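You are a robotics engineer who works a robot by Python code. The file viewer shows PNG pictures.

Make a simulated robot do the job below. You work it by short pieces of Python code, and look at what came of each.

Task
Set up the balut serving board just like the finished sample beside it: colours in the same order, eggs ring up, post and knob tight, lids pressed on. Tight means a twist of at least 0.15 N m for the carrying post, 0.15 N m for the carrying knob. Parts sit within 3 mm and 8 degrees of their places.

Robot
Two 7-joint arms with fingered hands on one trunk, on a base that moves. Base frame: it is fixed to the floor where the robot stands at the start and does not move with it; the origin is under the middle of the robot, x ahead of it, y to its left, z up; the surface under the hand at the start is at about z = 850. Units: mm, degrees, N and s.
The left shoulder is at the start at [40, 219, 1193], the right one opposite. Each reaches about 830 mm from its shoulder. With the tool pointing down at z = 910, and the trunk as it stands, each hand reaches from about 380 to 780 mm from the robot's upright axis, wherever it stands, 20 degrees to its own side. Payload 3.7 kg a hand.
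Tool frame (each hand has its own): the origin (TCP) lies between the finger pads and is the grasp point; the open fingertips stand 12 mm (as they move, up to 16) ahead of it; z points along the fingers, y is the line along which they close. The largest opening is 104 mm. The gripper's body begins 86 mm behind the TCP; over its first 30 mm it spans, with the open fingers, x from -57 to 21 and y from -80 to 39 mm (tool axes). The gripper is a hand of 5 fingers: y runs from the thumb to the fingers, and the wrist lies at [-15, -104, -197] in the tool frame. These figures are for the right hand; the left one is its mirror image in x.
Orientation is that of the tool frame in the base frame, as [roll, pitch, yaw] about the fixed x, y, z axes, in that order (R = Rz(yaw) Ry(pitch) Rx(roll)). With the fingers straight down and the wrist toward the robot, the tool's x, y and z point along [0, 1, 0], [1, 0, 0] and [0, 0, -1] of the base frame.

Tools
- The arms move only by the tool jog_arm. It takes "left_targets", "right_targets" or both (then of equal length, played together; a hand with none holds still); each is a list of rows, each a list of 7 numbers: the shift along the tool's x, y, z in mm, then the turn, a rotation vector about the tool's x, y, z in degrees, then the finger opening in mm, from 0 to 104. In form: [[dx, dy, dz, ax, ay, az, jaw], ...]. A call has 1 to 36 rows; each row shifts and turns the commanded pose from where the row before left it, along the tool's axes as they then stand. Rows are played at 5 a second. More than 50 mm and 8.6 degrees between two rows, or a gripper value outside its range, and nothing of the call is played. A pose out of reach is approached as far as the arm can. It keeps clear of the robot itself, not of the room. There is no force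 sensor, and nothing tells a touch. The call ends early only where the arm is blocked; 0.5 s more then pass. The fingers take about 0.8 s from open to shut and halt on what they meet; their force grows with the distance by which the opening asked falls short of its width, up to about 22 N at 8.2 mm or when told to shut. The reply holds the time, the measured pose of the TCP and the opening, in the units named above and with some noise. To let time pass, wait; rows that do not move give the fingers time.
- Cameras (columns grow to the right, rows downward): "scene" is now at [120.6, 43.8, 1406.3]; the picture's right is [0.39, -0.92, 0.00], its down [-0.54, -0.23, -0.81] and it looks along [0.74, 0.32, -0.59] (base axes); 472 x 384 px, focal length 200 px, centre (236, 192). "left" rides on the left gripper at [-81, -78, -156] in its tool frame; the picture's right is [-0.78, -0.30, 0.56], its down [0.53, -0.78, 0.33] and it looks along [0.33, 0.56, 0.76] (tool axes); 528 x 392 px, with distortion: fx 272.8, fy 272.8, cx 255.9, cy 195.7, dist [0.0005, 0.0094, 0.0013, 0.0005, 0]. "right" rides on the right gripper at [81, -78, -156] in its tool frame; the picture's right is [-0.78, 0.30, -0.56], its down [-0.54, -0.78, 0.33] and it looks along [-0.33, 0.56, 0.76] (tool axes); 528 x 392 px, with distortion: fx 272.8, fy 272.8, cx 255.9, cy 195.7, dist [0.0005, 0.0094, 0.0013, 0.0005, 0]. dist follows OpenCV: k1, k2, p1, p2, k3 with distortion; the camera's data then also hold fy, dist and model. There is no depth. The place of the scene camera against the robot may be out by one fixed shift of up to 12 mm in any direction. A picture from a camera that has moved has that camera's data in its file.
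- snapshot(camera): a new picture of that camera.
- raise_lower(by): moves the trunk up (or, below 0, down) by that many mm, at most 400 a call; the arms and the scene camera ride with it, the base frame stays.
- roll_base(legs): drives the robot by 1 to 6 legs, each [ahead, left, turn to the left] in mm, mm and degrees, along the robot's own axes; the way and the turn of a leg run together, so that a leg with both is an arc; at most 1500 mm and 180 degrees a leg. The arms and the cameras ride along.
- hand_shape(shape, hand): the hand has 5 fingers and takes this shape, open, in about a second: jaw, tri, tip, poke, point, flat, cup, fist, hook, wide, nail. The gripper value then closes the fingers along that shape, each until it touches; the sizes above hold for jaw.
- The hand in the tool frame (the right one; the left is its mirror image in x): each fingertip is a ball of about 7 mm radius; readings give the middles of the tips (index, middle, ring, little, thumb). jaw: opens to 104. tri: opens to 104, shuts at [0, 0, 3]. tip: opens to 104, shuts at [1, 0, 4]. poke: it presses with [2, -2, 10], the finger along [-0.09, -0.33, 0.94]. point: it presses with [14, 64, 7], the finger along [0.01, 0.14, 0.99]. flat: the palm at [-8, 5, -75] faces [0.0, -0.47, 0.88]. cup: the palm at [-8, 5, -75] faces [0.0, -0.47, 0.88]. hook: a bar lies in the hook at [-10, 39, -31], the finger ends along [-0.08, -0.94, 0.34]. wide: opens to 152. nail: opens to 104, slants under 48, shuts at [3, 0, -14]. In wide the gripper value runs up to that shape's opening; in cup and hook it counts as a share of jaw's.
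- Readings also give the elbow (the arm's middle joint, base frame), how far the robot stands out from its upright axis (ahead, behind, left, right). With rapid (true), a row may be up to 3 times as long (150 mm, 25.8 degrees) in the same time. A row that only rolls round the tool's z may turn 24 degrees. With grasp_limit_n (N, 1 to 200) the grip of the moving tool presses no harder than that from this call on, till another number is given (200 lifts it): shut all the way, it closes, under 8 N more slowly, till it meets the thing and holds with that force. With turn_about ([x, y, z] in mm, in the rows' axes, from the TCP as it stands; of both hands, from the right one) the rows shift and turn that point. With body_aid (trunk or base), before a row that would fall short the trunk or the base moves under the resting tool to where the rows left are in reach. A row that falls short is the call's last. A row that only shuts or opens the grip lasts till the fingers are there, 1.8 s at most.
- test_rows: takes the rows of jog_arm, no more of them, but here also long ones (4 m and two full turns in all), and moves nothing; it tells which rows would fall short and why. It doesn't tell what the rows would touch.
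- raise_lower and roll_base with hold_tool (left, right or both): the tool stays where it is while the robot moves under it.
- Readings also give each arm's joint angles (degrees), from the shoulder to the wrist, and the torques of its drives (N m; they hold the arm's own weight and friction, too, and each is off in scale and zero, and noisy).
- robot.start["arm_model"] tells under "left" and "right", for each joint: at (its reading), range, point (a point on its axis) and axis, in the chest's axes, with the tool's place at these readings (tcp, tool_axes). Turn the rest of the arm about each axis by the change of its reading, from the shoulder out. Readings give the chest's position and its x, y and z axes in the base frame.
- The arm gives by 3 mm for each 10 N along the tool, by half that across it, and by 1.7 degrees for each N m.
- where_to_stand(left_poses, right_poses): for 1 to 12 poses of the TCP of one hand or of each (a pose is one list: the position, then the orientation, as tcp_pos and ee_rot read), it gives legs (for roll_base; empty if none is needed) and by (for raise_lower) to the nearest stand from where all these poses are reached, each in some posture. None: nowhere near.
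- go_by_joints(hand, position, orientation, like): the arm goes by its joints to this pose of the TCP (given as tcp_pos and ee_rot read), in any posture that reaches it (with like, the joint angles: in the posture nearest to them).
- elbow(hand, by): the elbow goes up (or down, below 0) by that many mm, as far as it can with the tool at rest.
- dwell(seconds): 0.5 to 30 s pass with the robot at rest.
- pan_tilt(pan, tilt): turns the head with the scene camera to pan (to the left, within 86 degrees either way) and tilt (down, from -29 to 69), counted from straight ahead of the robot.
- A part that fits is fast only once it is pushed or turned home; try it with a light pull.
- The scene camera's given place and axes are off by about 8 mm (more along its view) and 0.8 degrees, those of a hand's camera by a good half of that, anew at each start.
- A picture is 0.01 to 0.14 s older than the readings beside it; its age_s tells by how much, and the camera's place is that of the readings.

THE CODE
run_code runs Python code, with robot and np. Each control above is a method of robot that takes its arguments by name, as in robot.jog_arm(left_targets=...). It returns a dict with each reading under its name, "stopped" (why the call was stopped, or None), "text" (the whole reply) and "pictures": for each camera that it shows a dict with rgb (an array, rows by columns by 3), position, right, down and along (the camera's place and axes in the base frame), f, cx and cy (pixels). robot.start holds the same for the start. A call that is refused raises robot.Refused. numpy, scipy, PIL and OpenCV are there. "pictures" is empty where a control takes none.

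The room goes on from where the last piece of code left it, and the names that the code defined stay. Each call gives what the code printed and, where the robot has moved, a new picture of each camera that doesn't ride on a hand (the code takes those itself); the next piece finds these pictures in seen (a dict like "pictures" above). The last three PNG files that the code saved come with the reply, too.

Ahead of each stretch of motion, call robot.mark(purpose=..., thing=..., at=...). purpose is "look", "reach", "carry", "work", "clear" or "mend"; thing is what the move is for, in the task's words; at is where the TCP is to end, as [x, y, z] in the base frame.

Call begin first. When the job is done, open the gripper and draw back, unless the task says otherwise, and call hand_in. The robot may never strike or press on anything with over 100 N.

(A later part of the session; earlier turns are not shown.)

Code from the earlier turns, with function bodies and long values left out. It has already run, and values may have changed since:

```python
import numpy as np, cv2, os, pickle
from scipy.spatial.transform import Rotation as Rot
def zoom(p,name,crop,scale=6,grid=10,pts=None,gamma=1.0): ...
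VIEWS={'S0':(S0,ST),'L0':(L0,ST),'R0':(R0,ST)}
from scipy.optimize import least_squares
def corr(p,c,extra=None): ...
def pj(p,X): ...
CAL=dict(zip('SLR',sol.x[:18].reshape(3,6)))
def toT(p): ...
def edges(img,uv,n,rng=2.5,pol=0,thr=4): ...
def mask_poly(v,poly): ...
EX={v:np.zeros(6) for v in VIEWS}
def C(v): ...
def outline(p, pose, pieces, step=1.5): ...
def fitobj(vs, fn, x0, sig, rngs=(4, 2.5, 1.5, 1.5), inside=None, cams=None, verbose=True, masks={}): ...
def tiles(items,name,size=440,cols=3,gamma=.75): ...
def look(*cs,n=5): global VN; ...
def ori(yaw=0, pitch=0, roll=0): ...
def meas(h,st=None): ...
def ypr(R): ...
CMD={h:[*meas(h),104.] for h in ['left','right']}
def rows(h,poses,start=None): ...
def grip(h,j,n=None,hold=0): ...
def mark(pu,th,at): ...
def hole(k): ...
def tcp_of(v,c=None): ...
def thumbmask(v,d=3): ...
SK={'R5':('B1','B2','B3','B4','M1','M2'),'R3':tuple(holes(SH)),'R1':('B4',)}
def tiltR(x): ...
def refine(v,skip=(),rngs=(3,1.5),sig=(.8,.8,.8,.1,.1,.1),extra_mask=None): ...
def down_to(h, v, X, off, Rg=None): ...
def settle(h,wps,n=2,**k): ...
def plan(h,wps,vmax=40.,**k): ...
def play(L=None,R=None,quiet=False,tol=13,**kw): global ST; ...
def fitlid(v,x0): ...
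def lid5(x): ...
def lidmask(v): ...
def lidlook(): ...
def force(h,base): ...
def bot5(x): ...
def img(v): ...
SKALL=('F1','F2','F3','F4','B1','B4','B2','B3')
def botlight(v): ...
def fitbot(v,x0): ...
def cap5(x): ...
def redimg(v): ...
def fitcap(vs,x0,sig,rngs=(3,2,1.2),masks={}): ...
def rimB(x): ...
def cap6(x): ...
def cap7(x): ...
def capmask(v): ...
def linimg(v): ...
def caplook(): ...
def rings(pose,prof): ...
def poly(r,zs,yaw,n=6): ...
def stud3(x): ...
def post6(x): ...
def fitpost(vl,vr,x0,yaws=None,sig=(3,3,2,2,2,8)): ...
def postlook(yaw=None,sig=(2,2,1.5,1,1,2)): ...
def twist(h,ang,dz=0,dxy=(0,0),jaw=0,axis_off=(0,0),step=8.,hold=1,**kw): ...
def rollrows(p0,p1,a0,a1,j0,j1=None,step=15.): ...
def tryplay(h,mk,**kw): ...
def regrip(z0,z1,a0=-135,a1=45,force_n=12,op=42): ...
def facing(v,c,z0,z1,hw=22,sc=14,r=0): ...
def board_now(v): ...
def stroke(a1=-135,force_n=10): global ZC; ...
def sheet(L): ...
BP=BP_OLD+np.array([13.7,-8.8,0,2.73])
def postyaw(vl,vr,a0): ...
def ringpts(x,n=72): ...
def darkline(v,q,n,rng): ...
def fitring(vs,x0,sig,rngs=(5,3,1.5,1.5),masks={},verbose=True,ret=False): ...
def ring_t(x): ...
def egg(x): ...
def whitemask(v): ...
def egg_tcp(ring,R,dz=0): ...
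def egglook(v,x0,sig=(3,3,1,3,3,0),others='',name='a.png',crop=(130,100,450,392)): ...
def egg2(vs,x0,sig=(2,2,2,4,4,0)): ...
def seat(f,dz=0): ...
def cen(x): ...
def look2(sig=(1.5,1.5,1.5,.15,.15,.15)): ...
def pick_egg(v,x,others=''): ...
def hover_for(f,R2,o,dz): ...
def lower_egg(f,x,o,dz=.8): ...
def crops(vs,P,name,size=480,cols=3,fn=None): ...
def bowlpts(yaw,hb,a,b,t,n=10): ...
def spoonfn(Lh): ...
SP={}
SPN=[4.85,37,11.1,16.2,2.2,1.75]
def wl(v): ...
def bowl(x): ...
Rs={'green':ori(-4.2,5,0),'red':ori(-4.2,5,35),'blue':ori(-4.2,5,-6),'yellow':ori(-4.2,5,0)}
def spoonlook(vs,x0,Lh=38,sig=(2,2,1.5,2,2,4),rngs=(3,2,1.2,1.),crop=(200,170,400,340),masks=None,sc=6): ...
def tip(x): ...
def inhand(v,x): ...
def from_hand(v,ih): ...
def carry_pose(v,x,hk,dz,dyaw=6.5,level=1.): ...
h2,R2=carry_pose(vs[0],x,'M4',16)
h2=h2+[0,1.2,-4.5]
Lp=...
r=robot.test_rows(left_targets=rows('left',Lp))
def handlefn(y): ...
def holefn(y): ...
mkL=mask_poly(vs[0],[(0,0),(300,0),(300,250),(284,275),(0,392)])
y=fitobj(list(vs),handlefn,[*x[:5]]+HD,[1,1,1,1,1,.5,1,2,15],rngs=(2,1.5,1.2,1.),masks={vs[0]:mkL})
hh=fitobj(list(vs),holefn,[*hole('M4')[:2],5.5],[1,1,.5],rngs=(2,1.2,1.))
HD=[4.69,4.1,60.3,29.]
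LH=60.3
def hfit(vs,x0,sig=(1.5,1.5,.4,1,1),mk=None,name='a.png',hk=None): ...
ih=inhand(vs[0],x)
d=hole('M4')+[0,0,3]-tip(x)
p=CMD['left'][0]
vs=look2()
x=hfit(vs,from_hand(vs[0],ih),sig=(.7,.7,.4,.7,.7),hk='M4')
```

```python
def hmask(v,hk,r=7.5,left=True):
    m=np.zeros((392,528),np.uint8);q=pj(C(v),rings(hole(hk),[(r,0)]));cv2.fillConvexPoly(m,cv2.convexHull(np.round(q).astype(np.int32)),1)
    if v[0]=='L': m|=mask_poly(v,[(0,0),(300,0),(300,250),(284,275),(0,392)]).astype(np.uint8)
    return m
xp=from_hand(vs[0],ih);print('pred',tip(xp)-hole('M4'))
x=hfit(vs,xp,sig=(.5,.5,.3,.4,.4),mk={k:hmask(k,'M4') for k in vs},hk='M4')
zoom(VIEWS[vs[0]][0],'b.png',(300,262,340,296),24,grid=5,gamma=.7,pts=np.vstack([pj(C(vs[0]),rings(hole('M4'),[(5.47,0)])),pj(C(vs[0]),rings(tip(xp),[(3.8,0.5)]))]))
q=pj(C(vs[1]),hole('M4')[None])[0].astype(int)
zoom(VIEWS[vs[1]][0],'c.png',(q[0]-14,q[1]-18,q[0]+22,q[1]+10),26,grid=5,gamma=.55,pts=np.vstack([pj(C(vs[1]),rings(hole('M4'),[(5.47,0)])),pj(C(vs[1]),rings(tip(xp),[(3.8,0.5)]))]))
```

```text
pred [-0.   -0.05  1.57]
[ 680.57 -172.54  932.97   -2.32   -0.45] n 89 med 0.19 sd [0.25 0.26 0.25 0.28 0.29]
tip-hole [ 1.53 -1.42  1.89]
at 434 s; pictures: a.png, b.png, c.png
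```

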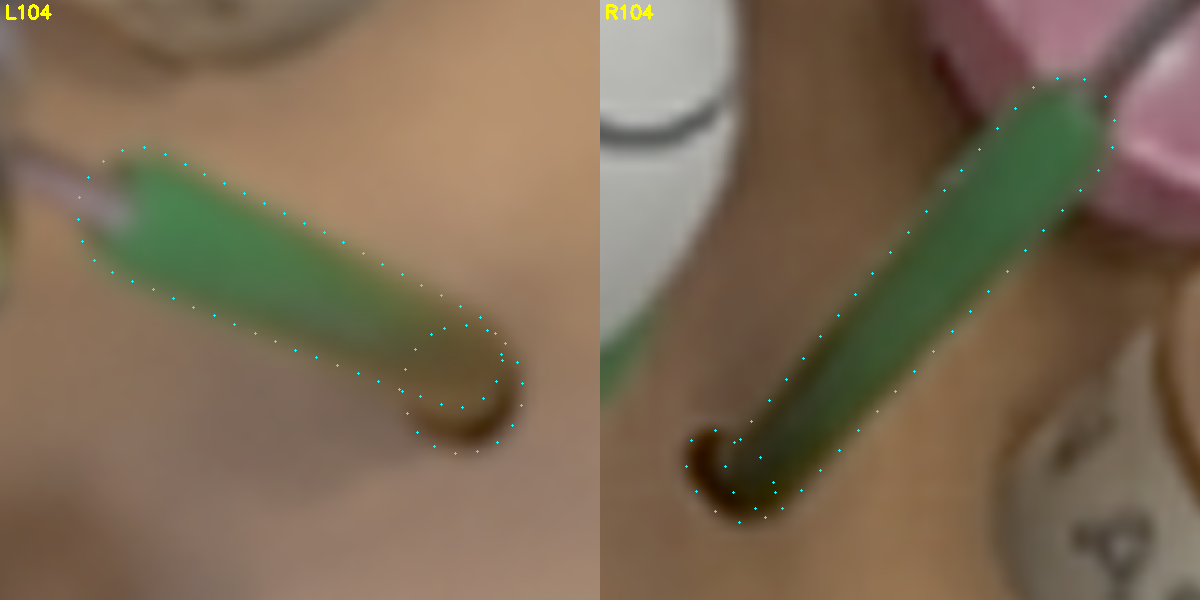

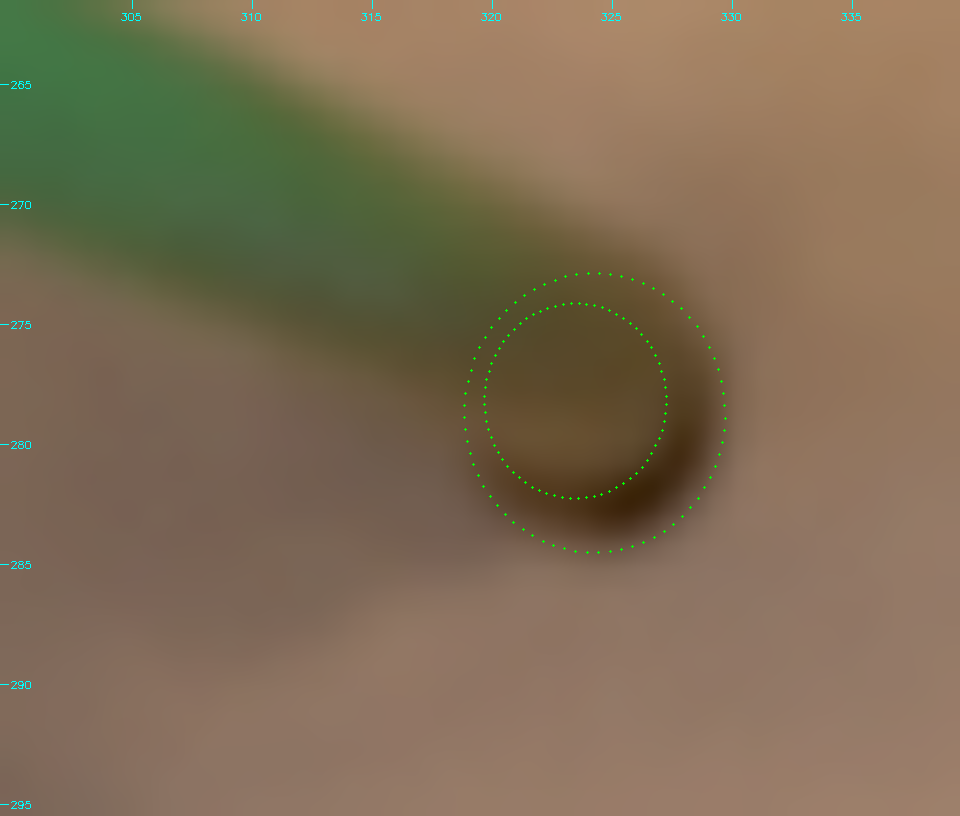

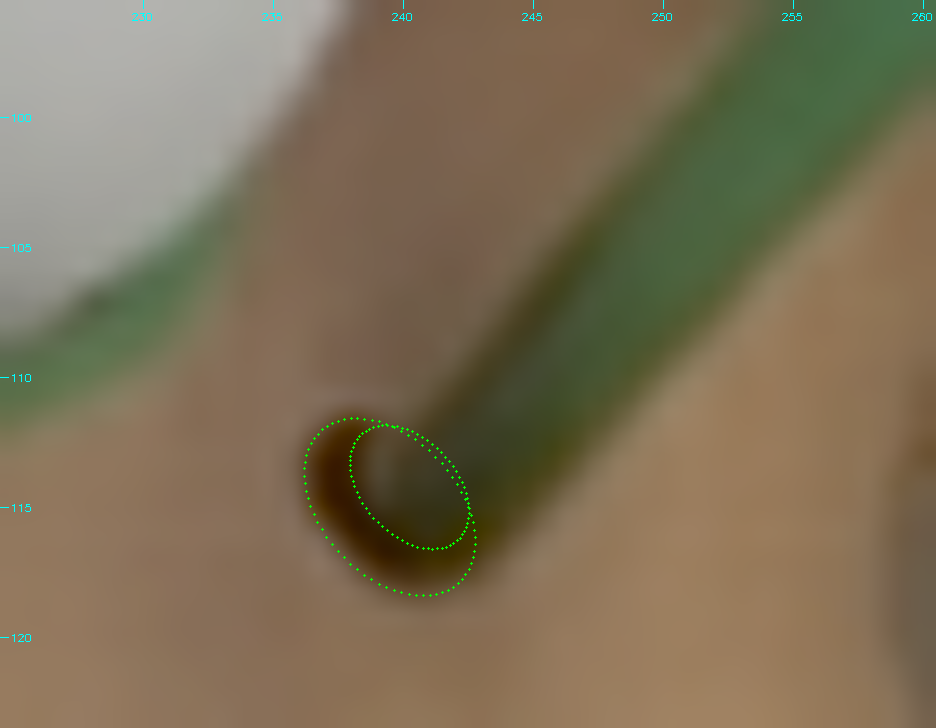

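```python
p=CMD['left'][0];d=np.array([-1.2,1.1,0])
play(L=[(p+d,CMD['left'][1],0),(p+d+[0,0,-1],CMD['left'][1],0),(p+d+[0,0,-4],CMD['left'][1],0),(p+d+[0,0,-7],CMD['left'][1],0)])
ih=inhand(vs[0],x)
vs=look2();xp=from_hand(vs[0],ih);print('pred',xp,tip(xp)-hole('M4'))
x=hfit(vs,xp,sig=(.7,.7,1,1,1),mk={k:hmask(k,'M4',9) for k in vs},hk='M4')
```

```text
4 rows, t 435.3 trunk [-434.0, 38.0]
left meas [ 680.07 -170.64  970.4 ] [ 2.29  5.3  -2.11] cmd [ 680.47 -168.62  964.71] [ 2.49  5.46 -2.11] open 0.0 J [73.5, 33.0, -79.1, 118.3, 36.5, -91.3, 82.7]
L105 board pts 80 med 0.05 [-1.33 -0.07 -0.15  0.04  0.07 -0.05]
R105 board pts 59 med 0.09 [ 0.85 -0.32  0.34 -0.03 -0.05 -0.03]
pred [ 678.77 -171.32  926.59   -2.4    -0.41   -2.26] [-0.31 -0.28 -4.48]
[ 678.29 -171.66  926.19   -2.85   -0.35] n 74 med 0.11 sd [0.32 0.32 0.49 0.61 0.6 ]
tip-hole [-0.85 -1.09 -4.86]
at 435 s; pictures: scene, a.png
```

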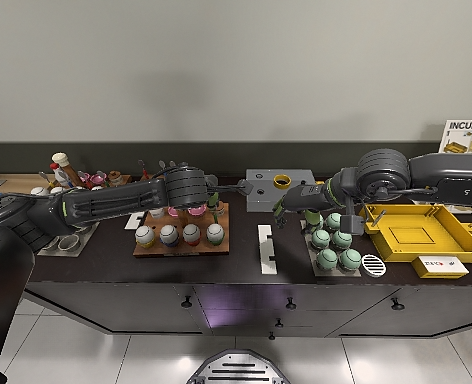

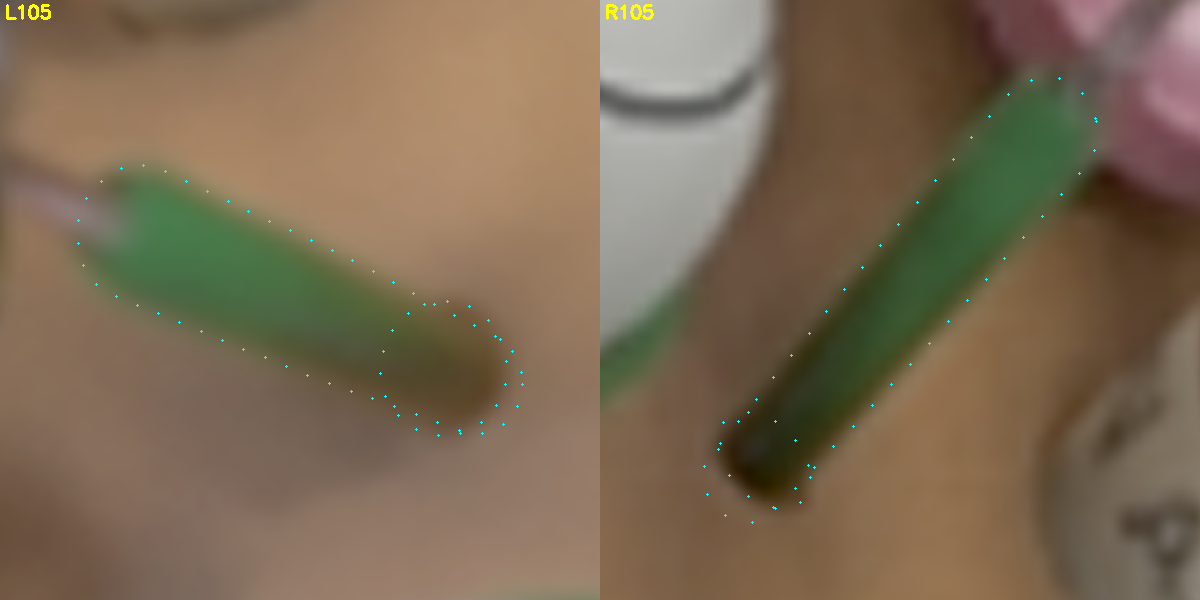

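```python
def to_seat(v,x,hk,ztip,level=.8):
    t,R=tcp_of(v);dR=Rot.from_rotvec(-level*np.radians([x[3],x[4],0])).as_matrix();tg=np.r_[hole(hk)[:2],ztip]
    t2=tg-dR@(tip(x)-t);return CMD['left'][0]+t2-t,dR@CMD['left'][1]
ih=inhand(vs[0],x)
p2,R2=to_seat(vs[0],x,'M4',915.3-LH);print(p2-CMD['left'][0],ypr(R2))
settle('left',[(p2,R2,None,4)],n=1)
vs=look2();xp=from_hand(vs[0],ih);print('pred',xp,tip(xp)-hole('M4'))
x=hfit(vs,xp,sig=(.7,.7,1,1,1),mk={k:hmask(k,'M4',9)|mask_poly(k,cv2.convexHull(np.round(pj(C(k),rings(hole('M4'),[(8,0),(8,-20)]))).astype(np.int32))[:,0].tolist()).astype(np.uint8) for k in vs},hk='M4')
x=spoonlook(vs,x,Lh=44,sig=(.5,.5,.5,.5,.5,5))
```

```text
[  1.36  -3.03 -10.89] [2.28 5.27 0.19]
4 rows, t 436.3 trunk [-434.0, 38.0]
left meas [ 680.23 -173.63  959.4 ] [ 2.23  5.4  -0.3 ] cmd [ 681.83 -171.65  953.82] [2.28 5.27 0.19] open 0.0 J [73.2, 31.2, -80.5, 117.0, 35.1, -92.4, 82.6]
L106 board pts 75 med 0.06 [-0.73 -0.72  0.36  0.01  0.05 -0.02]
R106 board pts 60 med 0.10 [ 0.88 -0.26  0.27 -0.03 -0.05 -0.03]
pred [ 678.61 -174.36  917.07   -0.97   -0.29   -2.24] [ -0.6   -1.81 -14.05]
[ 678.32 -174.42  917.23   -1.3     0.02] n 57 med 0.11 sd [0.34 0.35 0.56 0.69 0.66]
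tip-hole [ -1.22  -2.22 -13.88]
[ 678.4  -174.43  916.27   -0.78   -0.29   -2.12] n 146 med 0.28 sd [0.16 0.16 0.28 0.14 0.13]
tcp [ 680.32 -174.63  960.28] [ 2.11  5.34 -0.15] bowl in tool [ 0.79 -2.72  6.79]
at 436 s; pictures: scene, a.png, b.png
```

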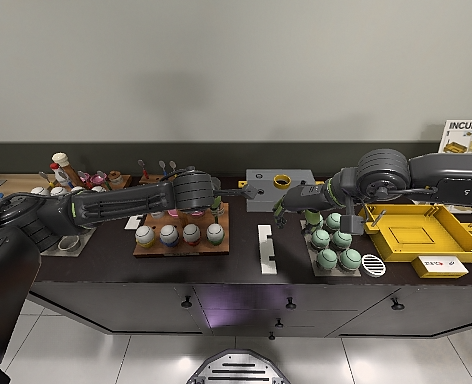

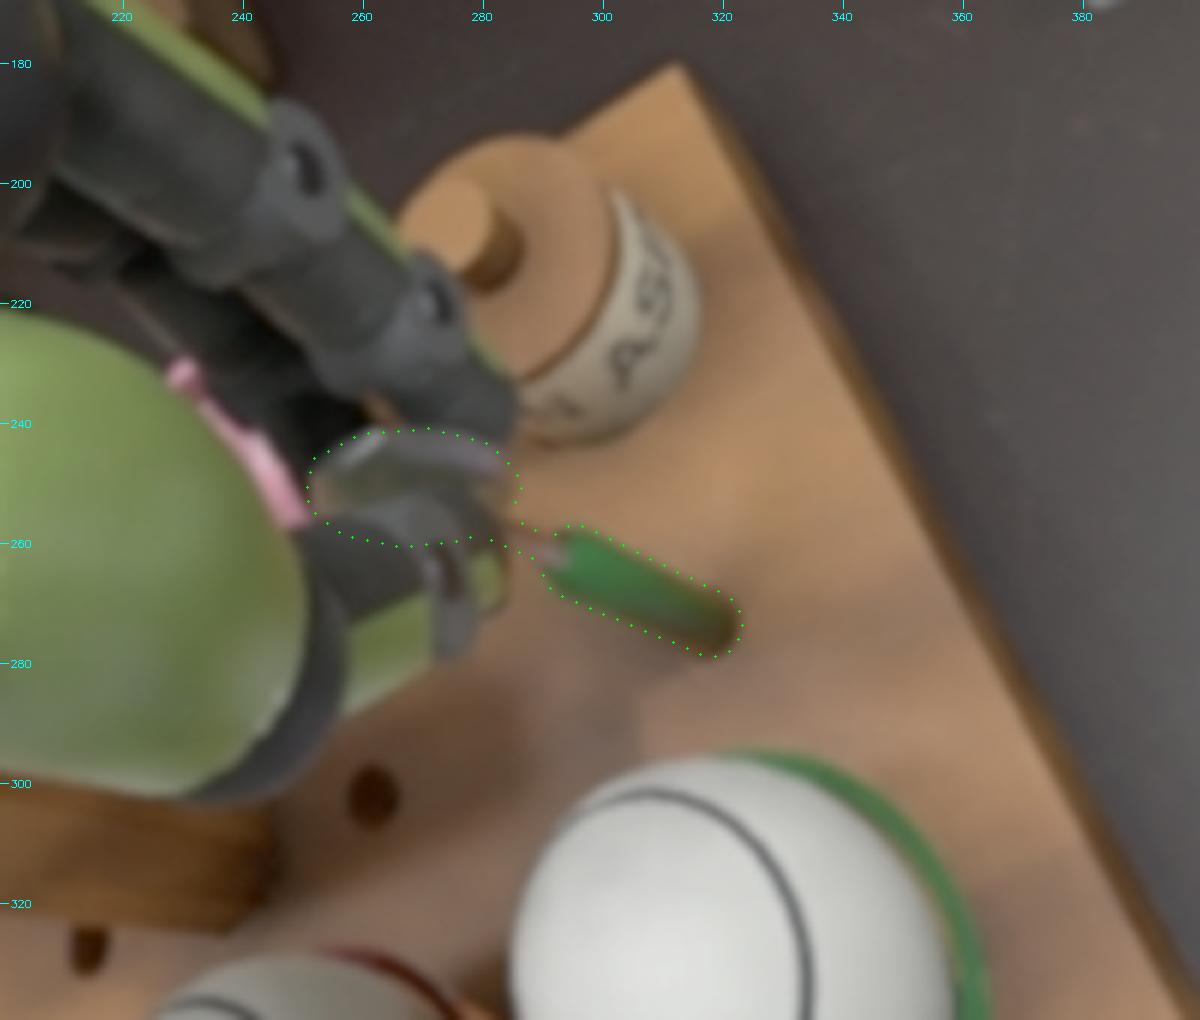

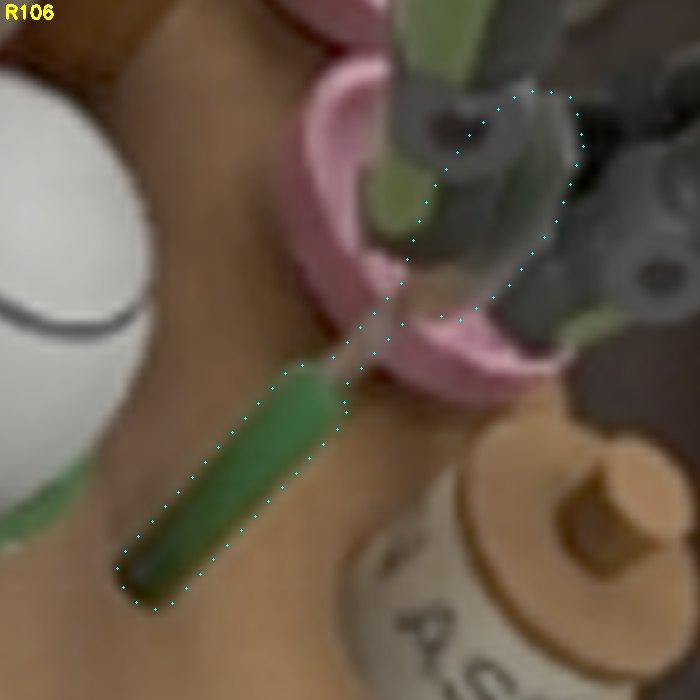

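```python
p,Rg,_=CMD['left'];p=p+[.7,.6,-2.]
play(L=[(p,Rg,0),(p,Rg,0)],quiet=True)
mark('clear','green spoon',p+[0,0,40])
play(L=[(p,Rg,5),(p,Rg,10),(p,Rg,17),(p,Rg,25)])
vs=look2();x=spoonlook(vs,np.r_[hole('M4')[:2],915.3,0,0,2],Lh=44,sig=(2,2,1.5,3,3,6),rngs=(4,3,2,1.2,1.));print(x[:3]-hole('M4'))
```

```text
4 rows, t 439.0 trunk [-434.0, 38.0]
left meas [ 681.77 -174.37  957.7 ] [ 2.12  5.3  -0.2 ] cmd [ 682.53 -171.05  951.82] [2.28 5.27 0.19] open 22.1 J [72.9, 31.3, -80.7, 116.7, 34.8, -92.1, 82.5]
L107 board pts 76 med 0.08 [-1.25 -0.09  0.19 -0.04  0.06 -0.14]
R107 board pts 60 med 0.09 [ 0.92 -0.26  0.25 -0.02 -0.05 -0.04]
[ 679.33 -174.06  915.42   -0.7     0.59   -3.24] n 162 med 0.24 sd [0.21 0.22 0.36 0.14 0.13]
tcp [ 681.47 -174.16  957.05] [ 2.14  5.23 -0.08] bowl in tool [ 0.61 -2.15  4.45]
[-0.18 -0.5  44.59]
at 439 s; pictures: scene, a.png, b.png
```

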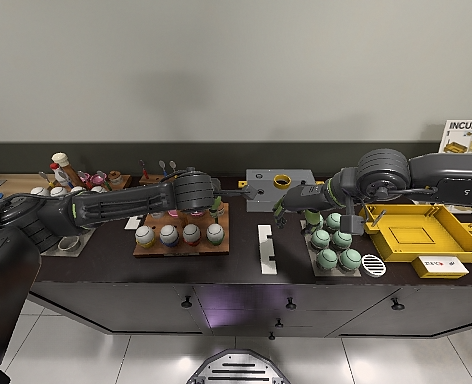

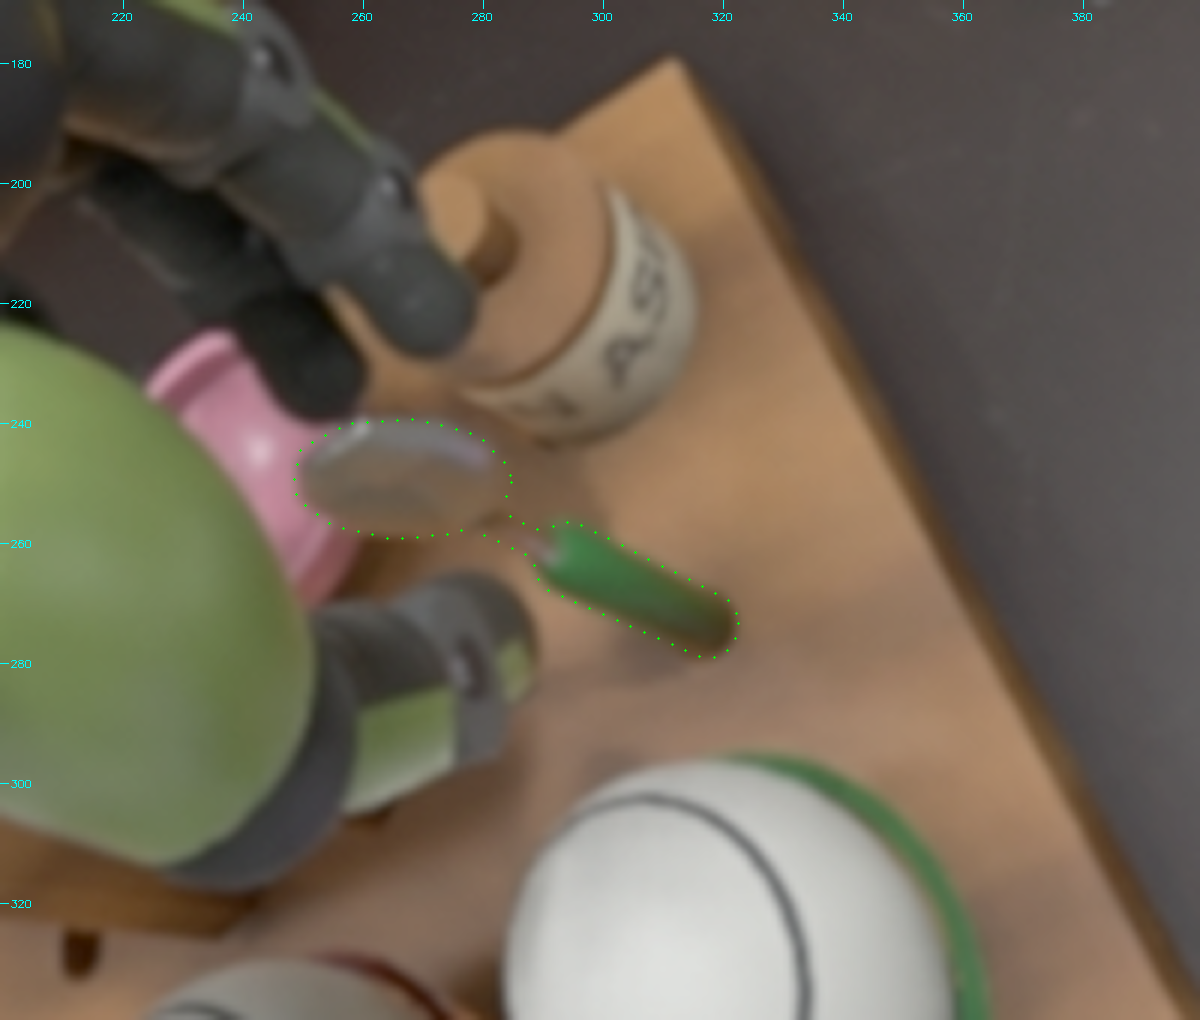

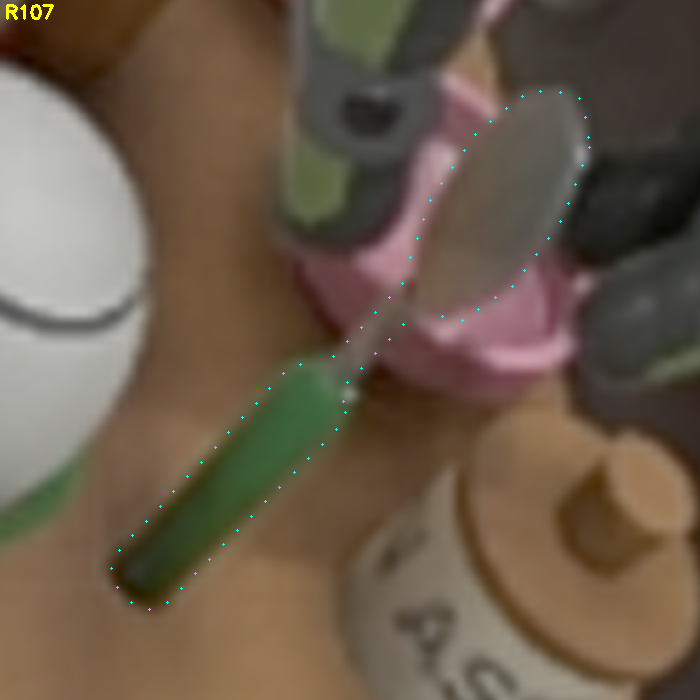

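```python
SOFF=np.array([0,-1.6,8.])
p,Rg,_=CMD['left']
c='red';R1=Rs[c];h1=bowl(SP[c])-R1@SOFF+[-2,1,38]
mark('reach','red spoon',h1)
Lp=plan('left',[(p+[0,0,55],None,25,22),(np.array([760,-120,1040]),ori(0,5,10),25),(h1+[-45,-20,36],R1,24),(h1,R1,24,18)])
r=robot.test_rows(left_targets=rows('left',Lp));print(len(Lp),r['text'][:100]);assert 'every row is in reach' in r['text']
play(L=Lp+[Lp[-1]])
def refine_rack(v,cs,rngs=(2.5,1.5,1.2),sig=(1.5,1.5,1.5,.15,.15,.15)):
    ex=np.zeros(6);TV=toT(VIEWS[v][0]);tm=thumbmask(v)|mask_poly(v,[(0,0),(215,140),(290,225),(292,290),(0,392)]).astype(np.uint8)
    for rng in rngs:
        c_=corr(TV,CAL[v[0]],ex);M=[]
        for k in cs:
            pose,pcs=spoonfn(38)(SP[k])
            for i,(q,n) in enumerate(outline(c_,pose,pcs)):
                if len(q)==0 or i==2: continue
                E,ok=edges(img(v),q,n,rng);kk=np.clip(np.round(E).astype(int),0,[527,391]);ok&=tm[kk[:,1],kk[:,0]]==0
                if ok.any(): M.append((rings(pose,pcs[i][0]),E[ok],n[ok]))
        raw=lambda y:np.concatenate([(pj(corr(TV,CAL[v[0]],y),P)@n.T).max(0)-(E*n).sum(1) for P,E,n in M])
        ex=least_squares(lambda y:np.r_[(lambda e:np.sign(e)*np.sqrt(np.log1p((e/.5)**2))*.5)(raw(y)),y/sig],ex).x
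    EX[v]=ex;print(v,'rack pts',len(raw(ex)),'med %.2f'%np.median(abs(raw(ex))),ex)
v=look('left');refine_rack(v,['red','blue','yellow']);t,R=tcp_of(v);print(t,ypr(R))
zoom(VIEWS[v][0],'a.png',(180,150,500,392),4,grid=20,gamma=.7,pts=np.vstack([a for k in ('red','blue','yellow') for a,_ in outline(C(v),*spoonfn(38)(SP[k]),3)]))
```

```text
17 every row is in reach
left fingertips at the last pose, as now bent (base frame): [[811.0, 453.0, 98
18 rows, t 443.0 trunk [-434.0, 38.0]
left meas [904.26 114.79 995.3 ] [-4.32  4.94 34.75] cmd [903.77 115.93 991.45] [-4.2  5.  35. ] open 22.1 J [84.7, 34.7, -86.8, 62.1, 37.0, -63.7, 25.7]
L108 rack pts 171 med 0.41 [-0.47 -1.19  0.62 -0.07 -0.03  0.01]
[904.45 113.8  996.19] [-4.26  5.05 34.68]
at 443 s; pictures: scene, a.png
```

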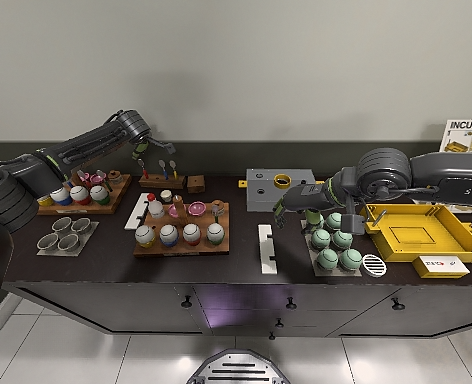

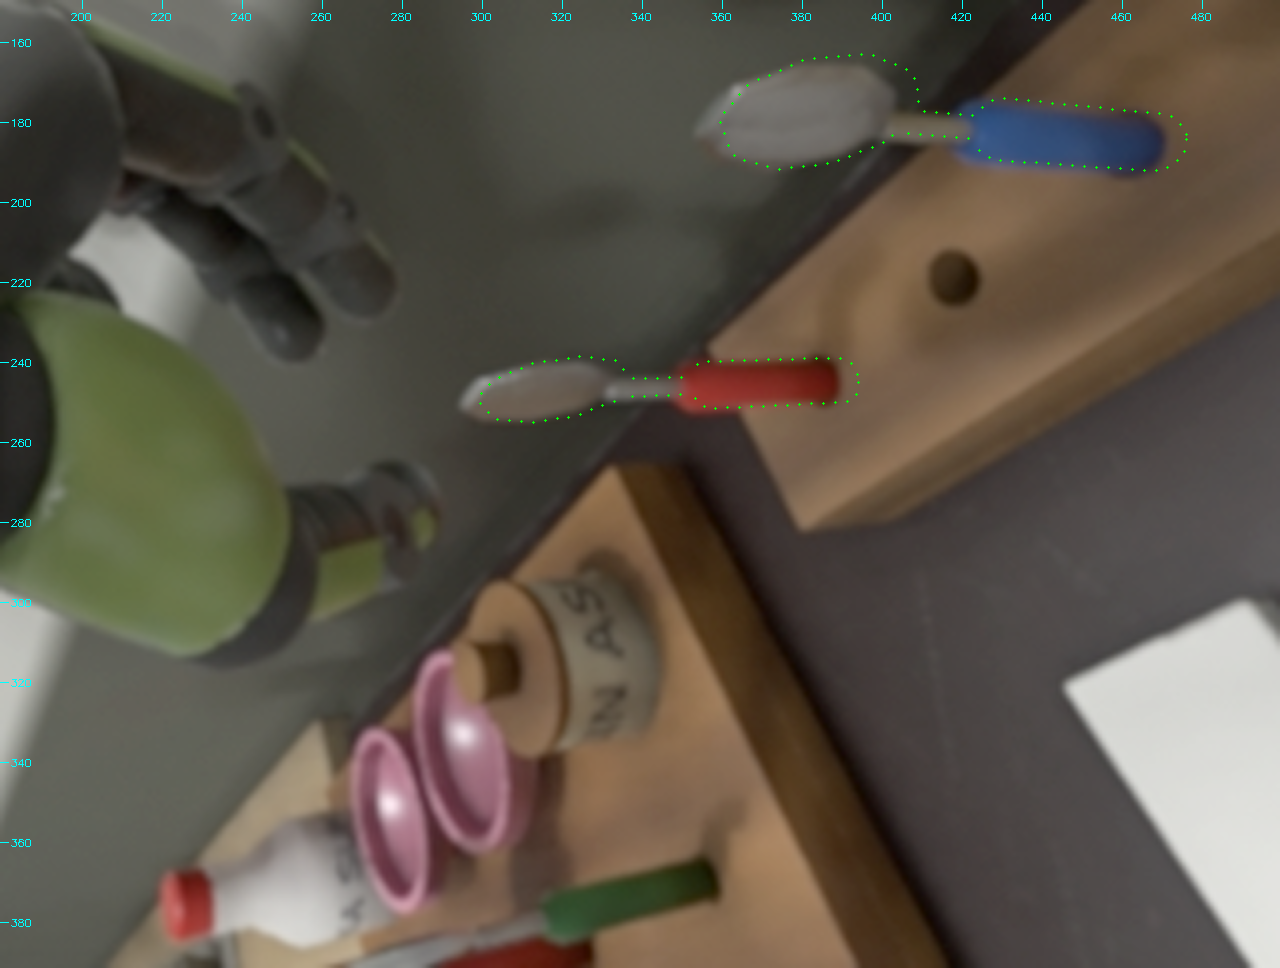

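```python
EX.pop(v,None);print(tcp_of(v)[0],meas('left')[0])
refine_rack(v,['red','blue','yellow'],rngs=(8,6,4,2.5,1.5,1.2),sig=(3,3,3,.2,.2,.2));t,R=tcp_of(v);print(t,ypr(R))
zoom(VIEWS[v][0],'a.png',(260,60,528,300),4,grid=20,gamma=.7,pts=np.vstack([a for k in ('red','blue','yellow') for a,_ in outline(C(v),*spoonfn(38)(SP[k]),3)]))
vr=look('right');SK[vr]=SKALL;refine(vr,SKALL)
zoom(VIEWS[vr][0],'b.png',(280,0,420,100),8,grid=20,gamma=.6,pts=np.vstack([a for k in ('red','blue','yellow') for a,_ in outline(C(vr),*spoonfn(38)(SP[k]),3)]))
```

```text
[904.92 115.07 995.71] [904.26 114.79 995.3 ]
L108 rack pts 357 med 0.35 [-0.48 -3.98 -1.67  0.16  0.17  0.13]
[903.86 111.54 994.17] [-4.16  4.83 34.89]
R109 board pts 67 med 0.11 [ 0.35  0.29  0.12  0.02 -0.02 -0.  ]
at 443 s; pictures: a.png, b.png
```

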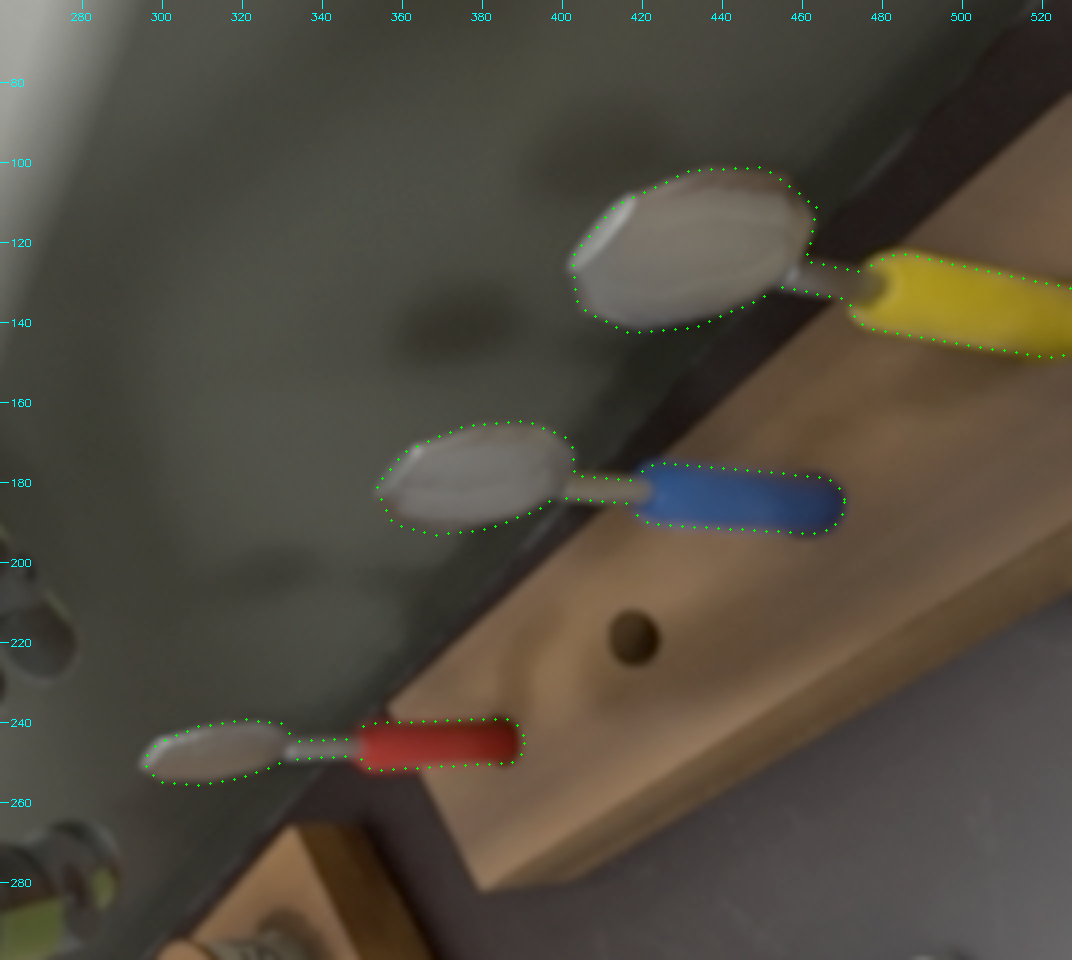

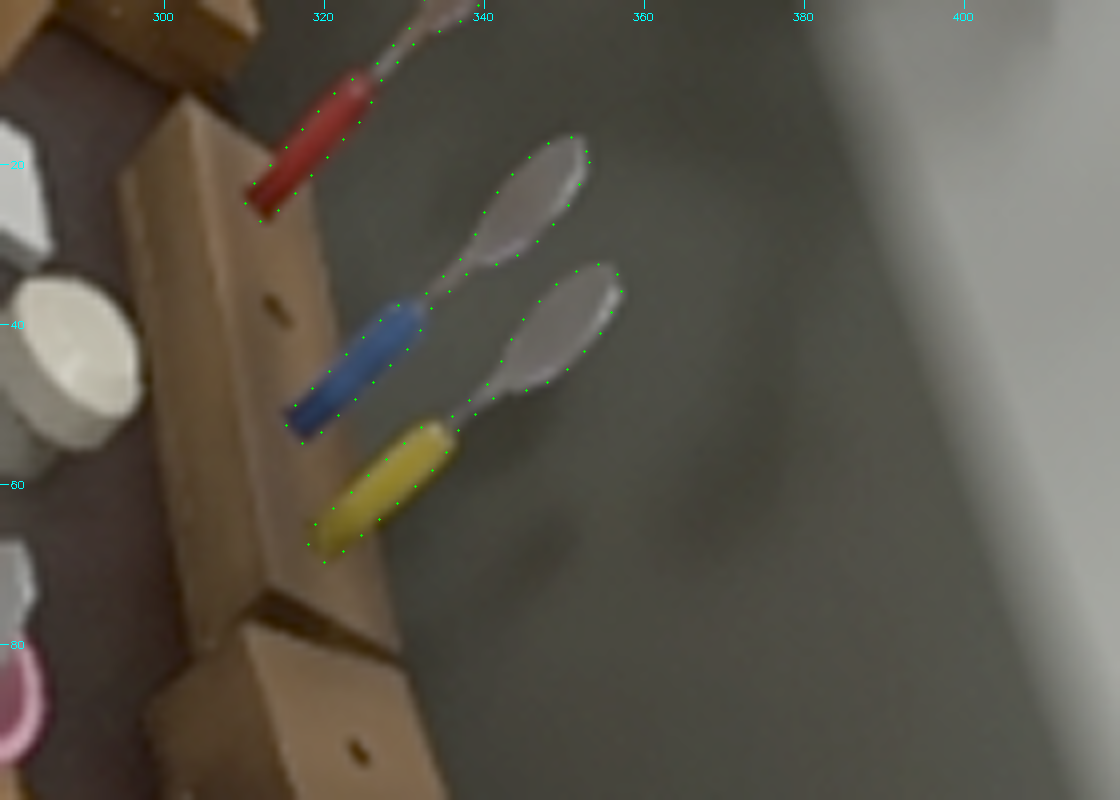

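```python
def pick_spoon(v,c,others):
    g=down_to('left',v,bowl(SP[c]),SOFF);print(g)
    mark('reach',c+' spoon',g)
    settle('left',[(g+[0,0,22],None,None,18),(g,None,None,12)],n=1)
    v=look('left');refine_rack(v,[c]+others,rngs=(6,4,2.5,1.5,1.2),sig=(2,2,2,.15,.15,.15));t,R=tcp_of(v);o=R.T@(bowl(SP[c])-t);print('bowl in tool',o)
    zoom(VIEWS[v][0],'c.png',(200,100,528,340),4,grid=20,gamma=.7,pts=np.vstack([a for k in [c]+others for a,_ in outline(C(v),*spoonfn(38)(SP[k]),3)]))
    return v,o
v,o=pick_spoon(v,'red',['blue','yellow'])
if abs(o[0])<2.2 and abs(o[1]+1.6)<3 and abs(o[2]-8)<3.5:
    grip('left',0,4);v=look('left');refine_rack(v,['blue','yellow'],rngs=(4,2.5,1.5,1.2),sig=(1.5,1.5,1.5,.1,.1,.1))
    x=spoonlook([v],SP['red'],sig=(1.5,1.5,.3,2,2,4))
else: print('NOT GRIPPED')
```

```text
[905.71 119.34 950.74]
6 rows, t 444.3 trunk [-434.0, 38.0]
left meas [906.33 117.18 951.8 ] [-4.32  4.94 34.75] cmd [905.71 119.34 950.74] [-4.2  5.  35. ] open 22.1 J [80.6, 33.3, -87.0, 58.9, 34.1, -59.7, 28.0]
L110 rack pts 321 med 0.33 [-1.09 -3.72 -0.28  0.06  0.12  0.01]
bowl in tool [ 1.62 -2.92  7.17]
1 rows, t 445.8 trunk [-434.0, 38.0]
left meas [906.17 117.57 952.  ] [-4.32  4.94 34.75] cmd [905.71 119.34 950.74] [-4.2  5.  35. ] open 0.0 J [80.6, 33.4, -87.0, 58.9, 34.1, -59.6, 28.0]
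tips [[-9.5, 6.4, 3.8], [9.8, 7.0, 4.0], [24.7, -6.5, -60.6], [35.5, -7.7, -65.7], [1.3, -8.1, 3.3]]
L111 rack pts 203 med 0.23 [-1.08 -3.12  1.38 -0.07  0.   -0.  ]
[908.17 122.68 910.13  -2.95   1.99  -2.72] n 127 med 0.15 sd [0.24 0.39 0.26 0.35 0.22]
tcp [907.29 114.77 953.81] [-4.28  4.98 34.69] bowl in tool [ 4.28  0.84 11.29]
at 446 s; pictures: scene, c.png, a.png
```

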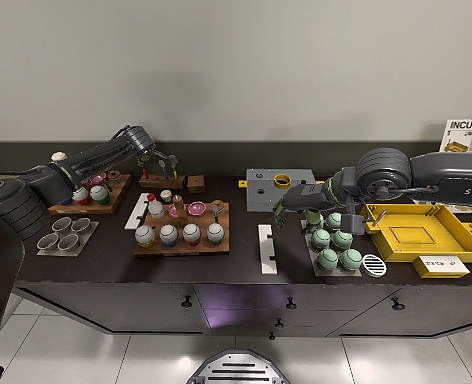

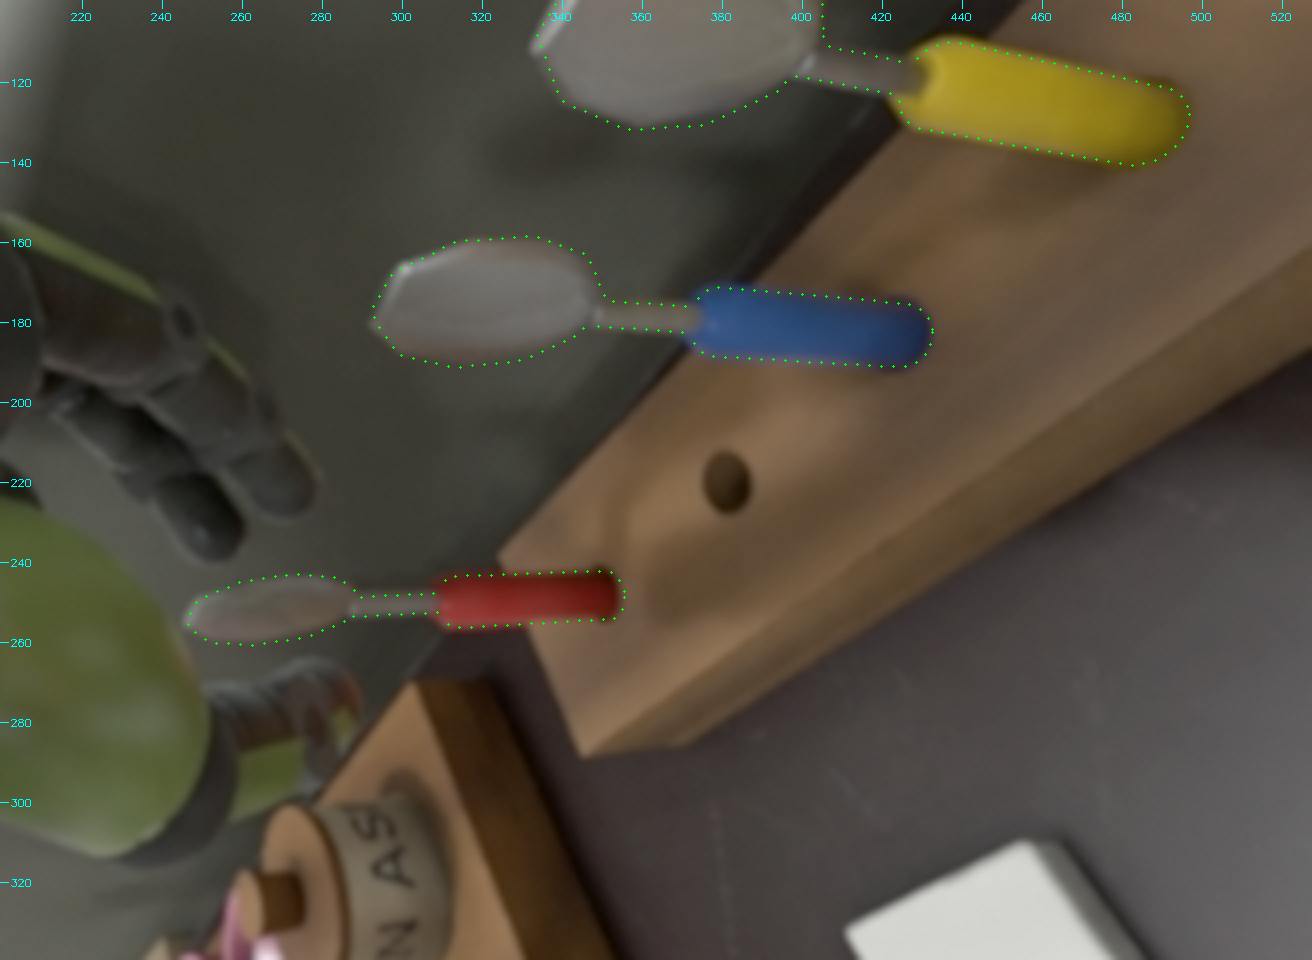

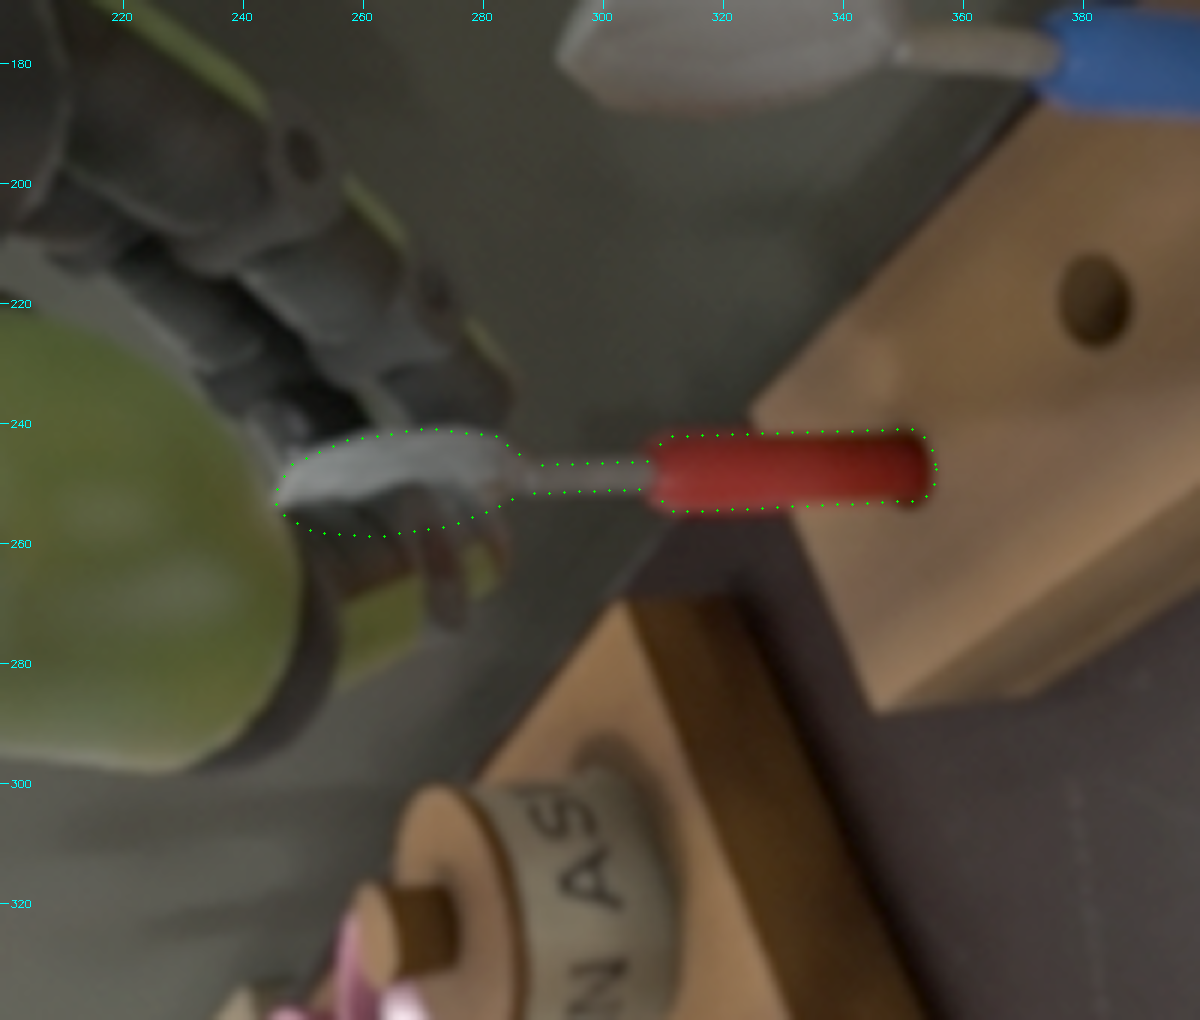

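```python
def fullfn(Lh=None):
    def fn(y):
        r,hb,a,b,t,rn=SPN;rt,rb,L,tp=HD;z=-hb
        hp=[(rb-.7,z-L),(rb,z-L+1),(rt,z-L+tp),(rt,z-2.5),(rt-1.5,z)] if Lh is None else [(rt-.2,z-Lh),(rt,z-L+tp),(rt,z-2.5),(rt-1.5,z)]
        return y[:5],[(hp,False),(bowlpts(y[5],0,a,b,t),False),([(rn,z),(rn,-b*.95)],False)]
    return fn
def to_top(y): return np.r_[y[:3]-tiltR(y)@[0,0,SPN[1]],y[3:6]]
def to_bowl(x): return np.r_[bowl(x),x[3:6]]
FM=[(0,0),(215,140),(290,225),(287,240),(262,240),(250,252),(272,250),(287,262),(287,290),(0,392)]
def sfit(vs,x0,sig=(.5,.5,.4,4,4,3),rngs=(4,3,2,1.2,1.),hk=None,Lh=None,hm=0,crop=(230,200,380,320)):
    mk={}
    for k in vs:
        m=np.zeros((392,528),np.uint8)
        if k[0]=='L': m|=mask_poly(k,[(0,0),(215,140),(290,225),(289,290),(0,392)]).astype(np.uint8)
        else: cv2.fillConvexPoly(m,cv2.convexHull(np.round(pj(C(k),rings(bowl(x0),[(20,-17),(20,25)]))).astype(np.int32)),1)
        if hk and hm: cv2.fillConvexPoly(m,cv2.convexHull(np.round(pj(C(k),rings(hole(hk),[(hm,0),(hm,-20)]))).astype(np.int32)),1)
        mk[k]=m
    y=fitobj(list(vs),fullfn(Lh),to_bowl(x0),sig,rngs=rngs,masks=mk);x=to_top(y)
    t,R=tcp_of(vs[0]);print('tcp',t,ypr(R),'bowl in tool',R.T@(y[:3]-t))
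    if hk: print('tip-hole',tip(x)-hole(hk),'top',x[:3]-hole(hk))
    for k,nm in zip(vs,('a.png','b.png')):
        pts=[a for a,_ in outline(C(k),*fullfn(Lh)(y),2)]+([pj(C(k),rings(hole(hk),[(5.47,0)]))[::2]] if hk else []);q=np.vstack(pts)
        cr=crop if k[0]=='L' else (int(max(0,q[:,0].min()-25)),int(max(0,q[:,1].min()-10)),int(q[:,0].max()+25),int(max(40,q[:,1].max()+15)))
        zoom(VIEWS[k][0],nm,cr,8,grid=20,gamma=.65,pts=q)
    return x
t,R=tcp_of('L110');x0=to_top(np.r_[t+R@[1.6,-2,7.2],0,0,-4.2]);ih=inhand('L110',x0)
mark('carry','red spoon',hole('M3')+[0,0,89.5])
p=CMD['left'][0]
settle('left',[(p+[0,0,24],None,None,8),(p+[-4,0,42],None,None,14)],n=1)
v=look('left');refine_rack(v,['blue','yellow'],rngs=(6,4,2.5,1.5,1.2),sig=(2,2,2,.1,.1,.1))
x=sfit([v],from_hand(v,ih));ih=inhand(v,x)
```

```text
7 rows, t 447.4 trunk [-434.0, 38.0]
left meas [902.48 116.5  997.6 ] [-4.27  5.02 34.75] cmd [901.71 119.34 992.74] [-4.2  5.  35. ] open 0.0 J [83.7, 35.2, -85.6, 62.8, 35.9, -63.8, 25.8]
L112 rack pts 247 med 0.32 [-1.04 -4.09 -0.68  0.08  0.04 -0.04]
[901.6  118.56 991.13   1.04  -1.25  -4.27] n 97 med 0.29 sd [0.28 0.42 0.38 0.33 0.22]
tcp [902.09 113.32 995.82] [-4.36  4.93 34.71] bowl in tool [ 1.65 -1.29  6.74]
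at 447 s; pictures: scene, a.png
```

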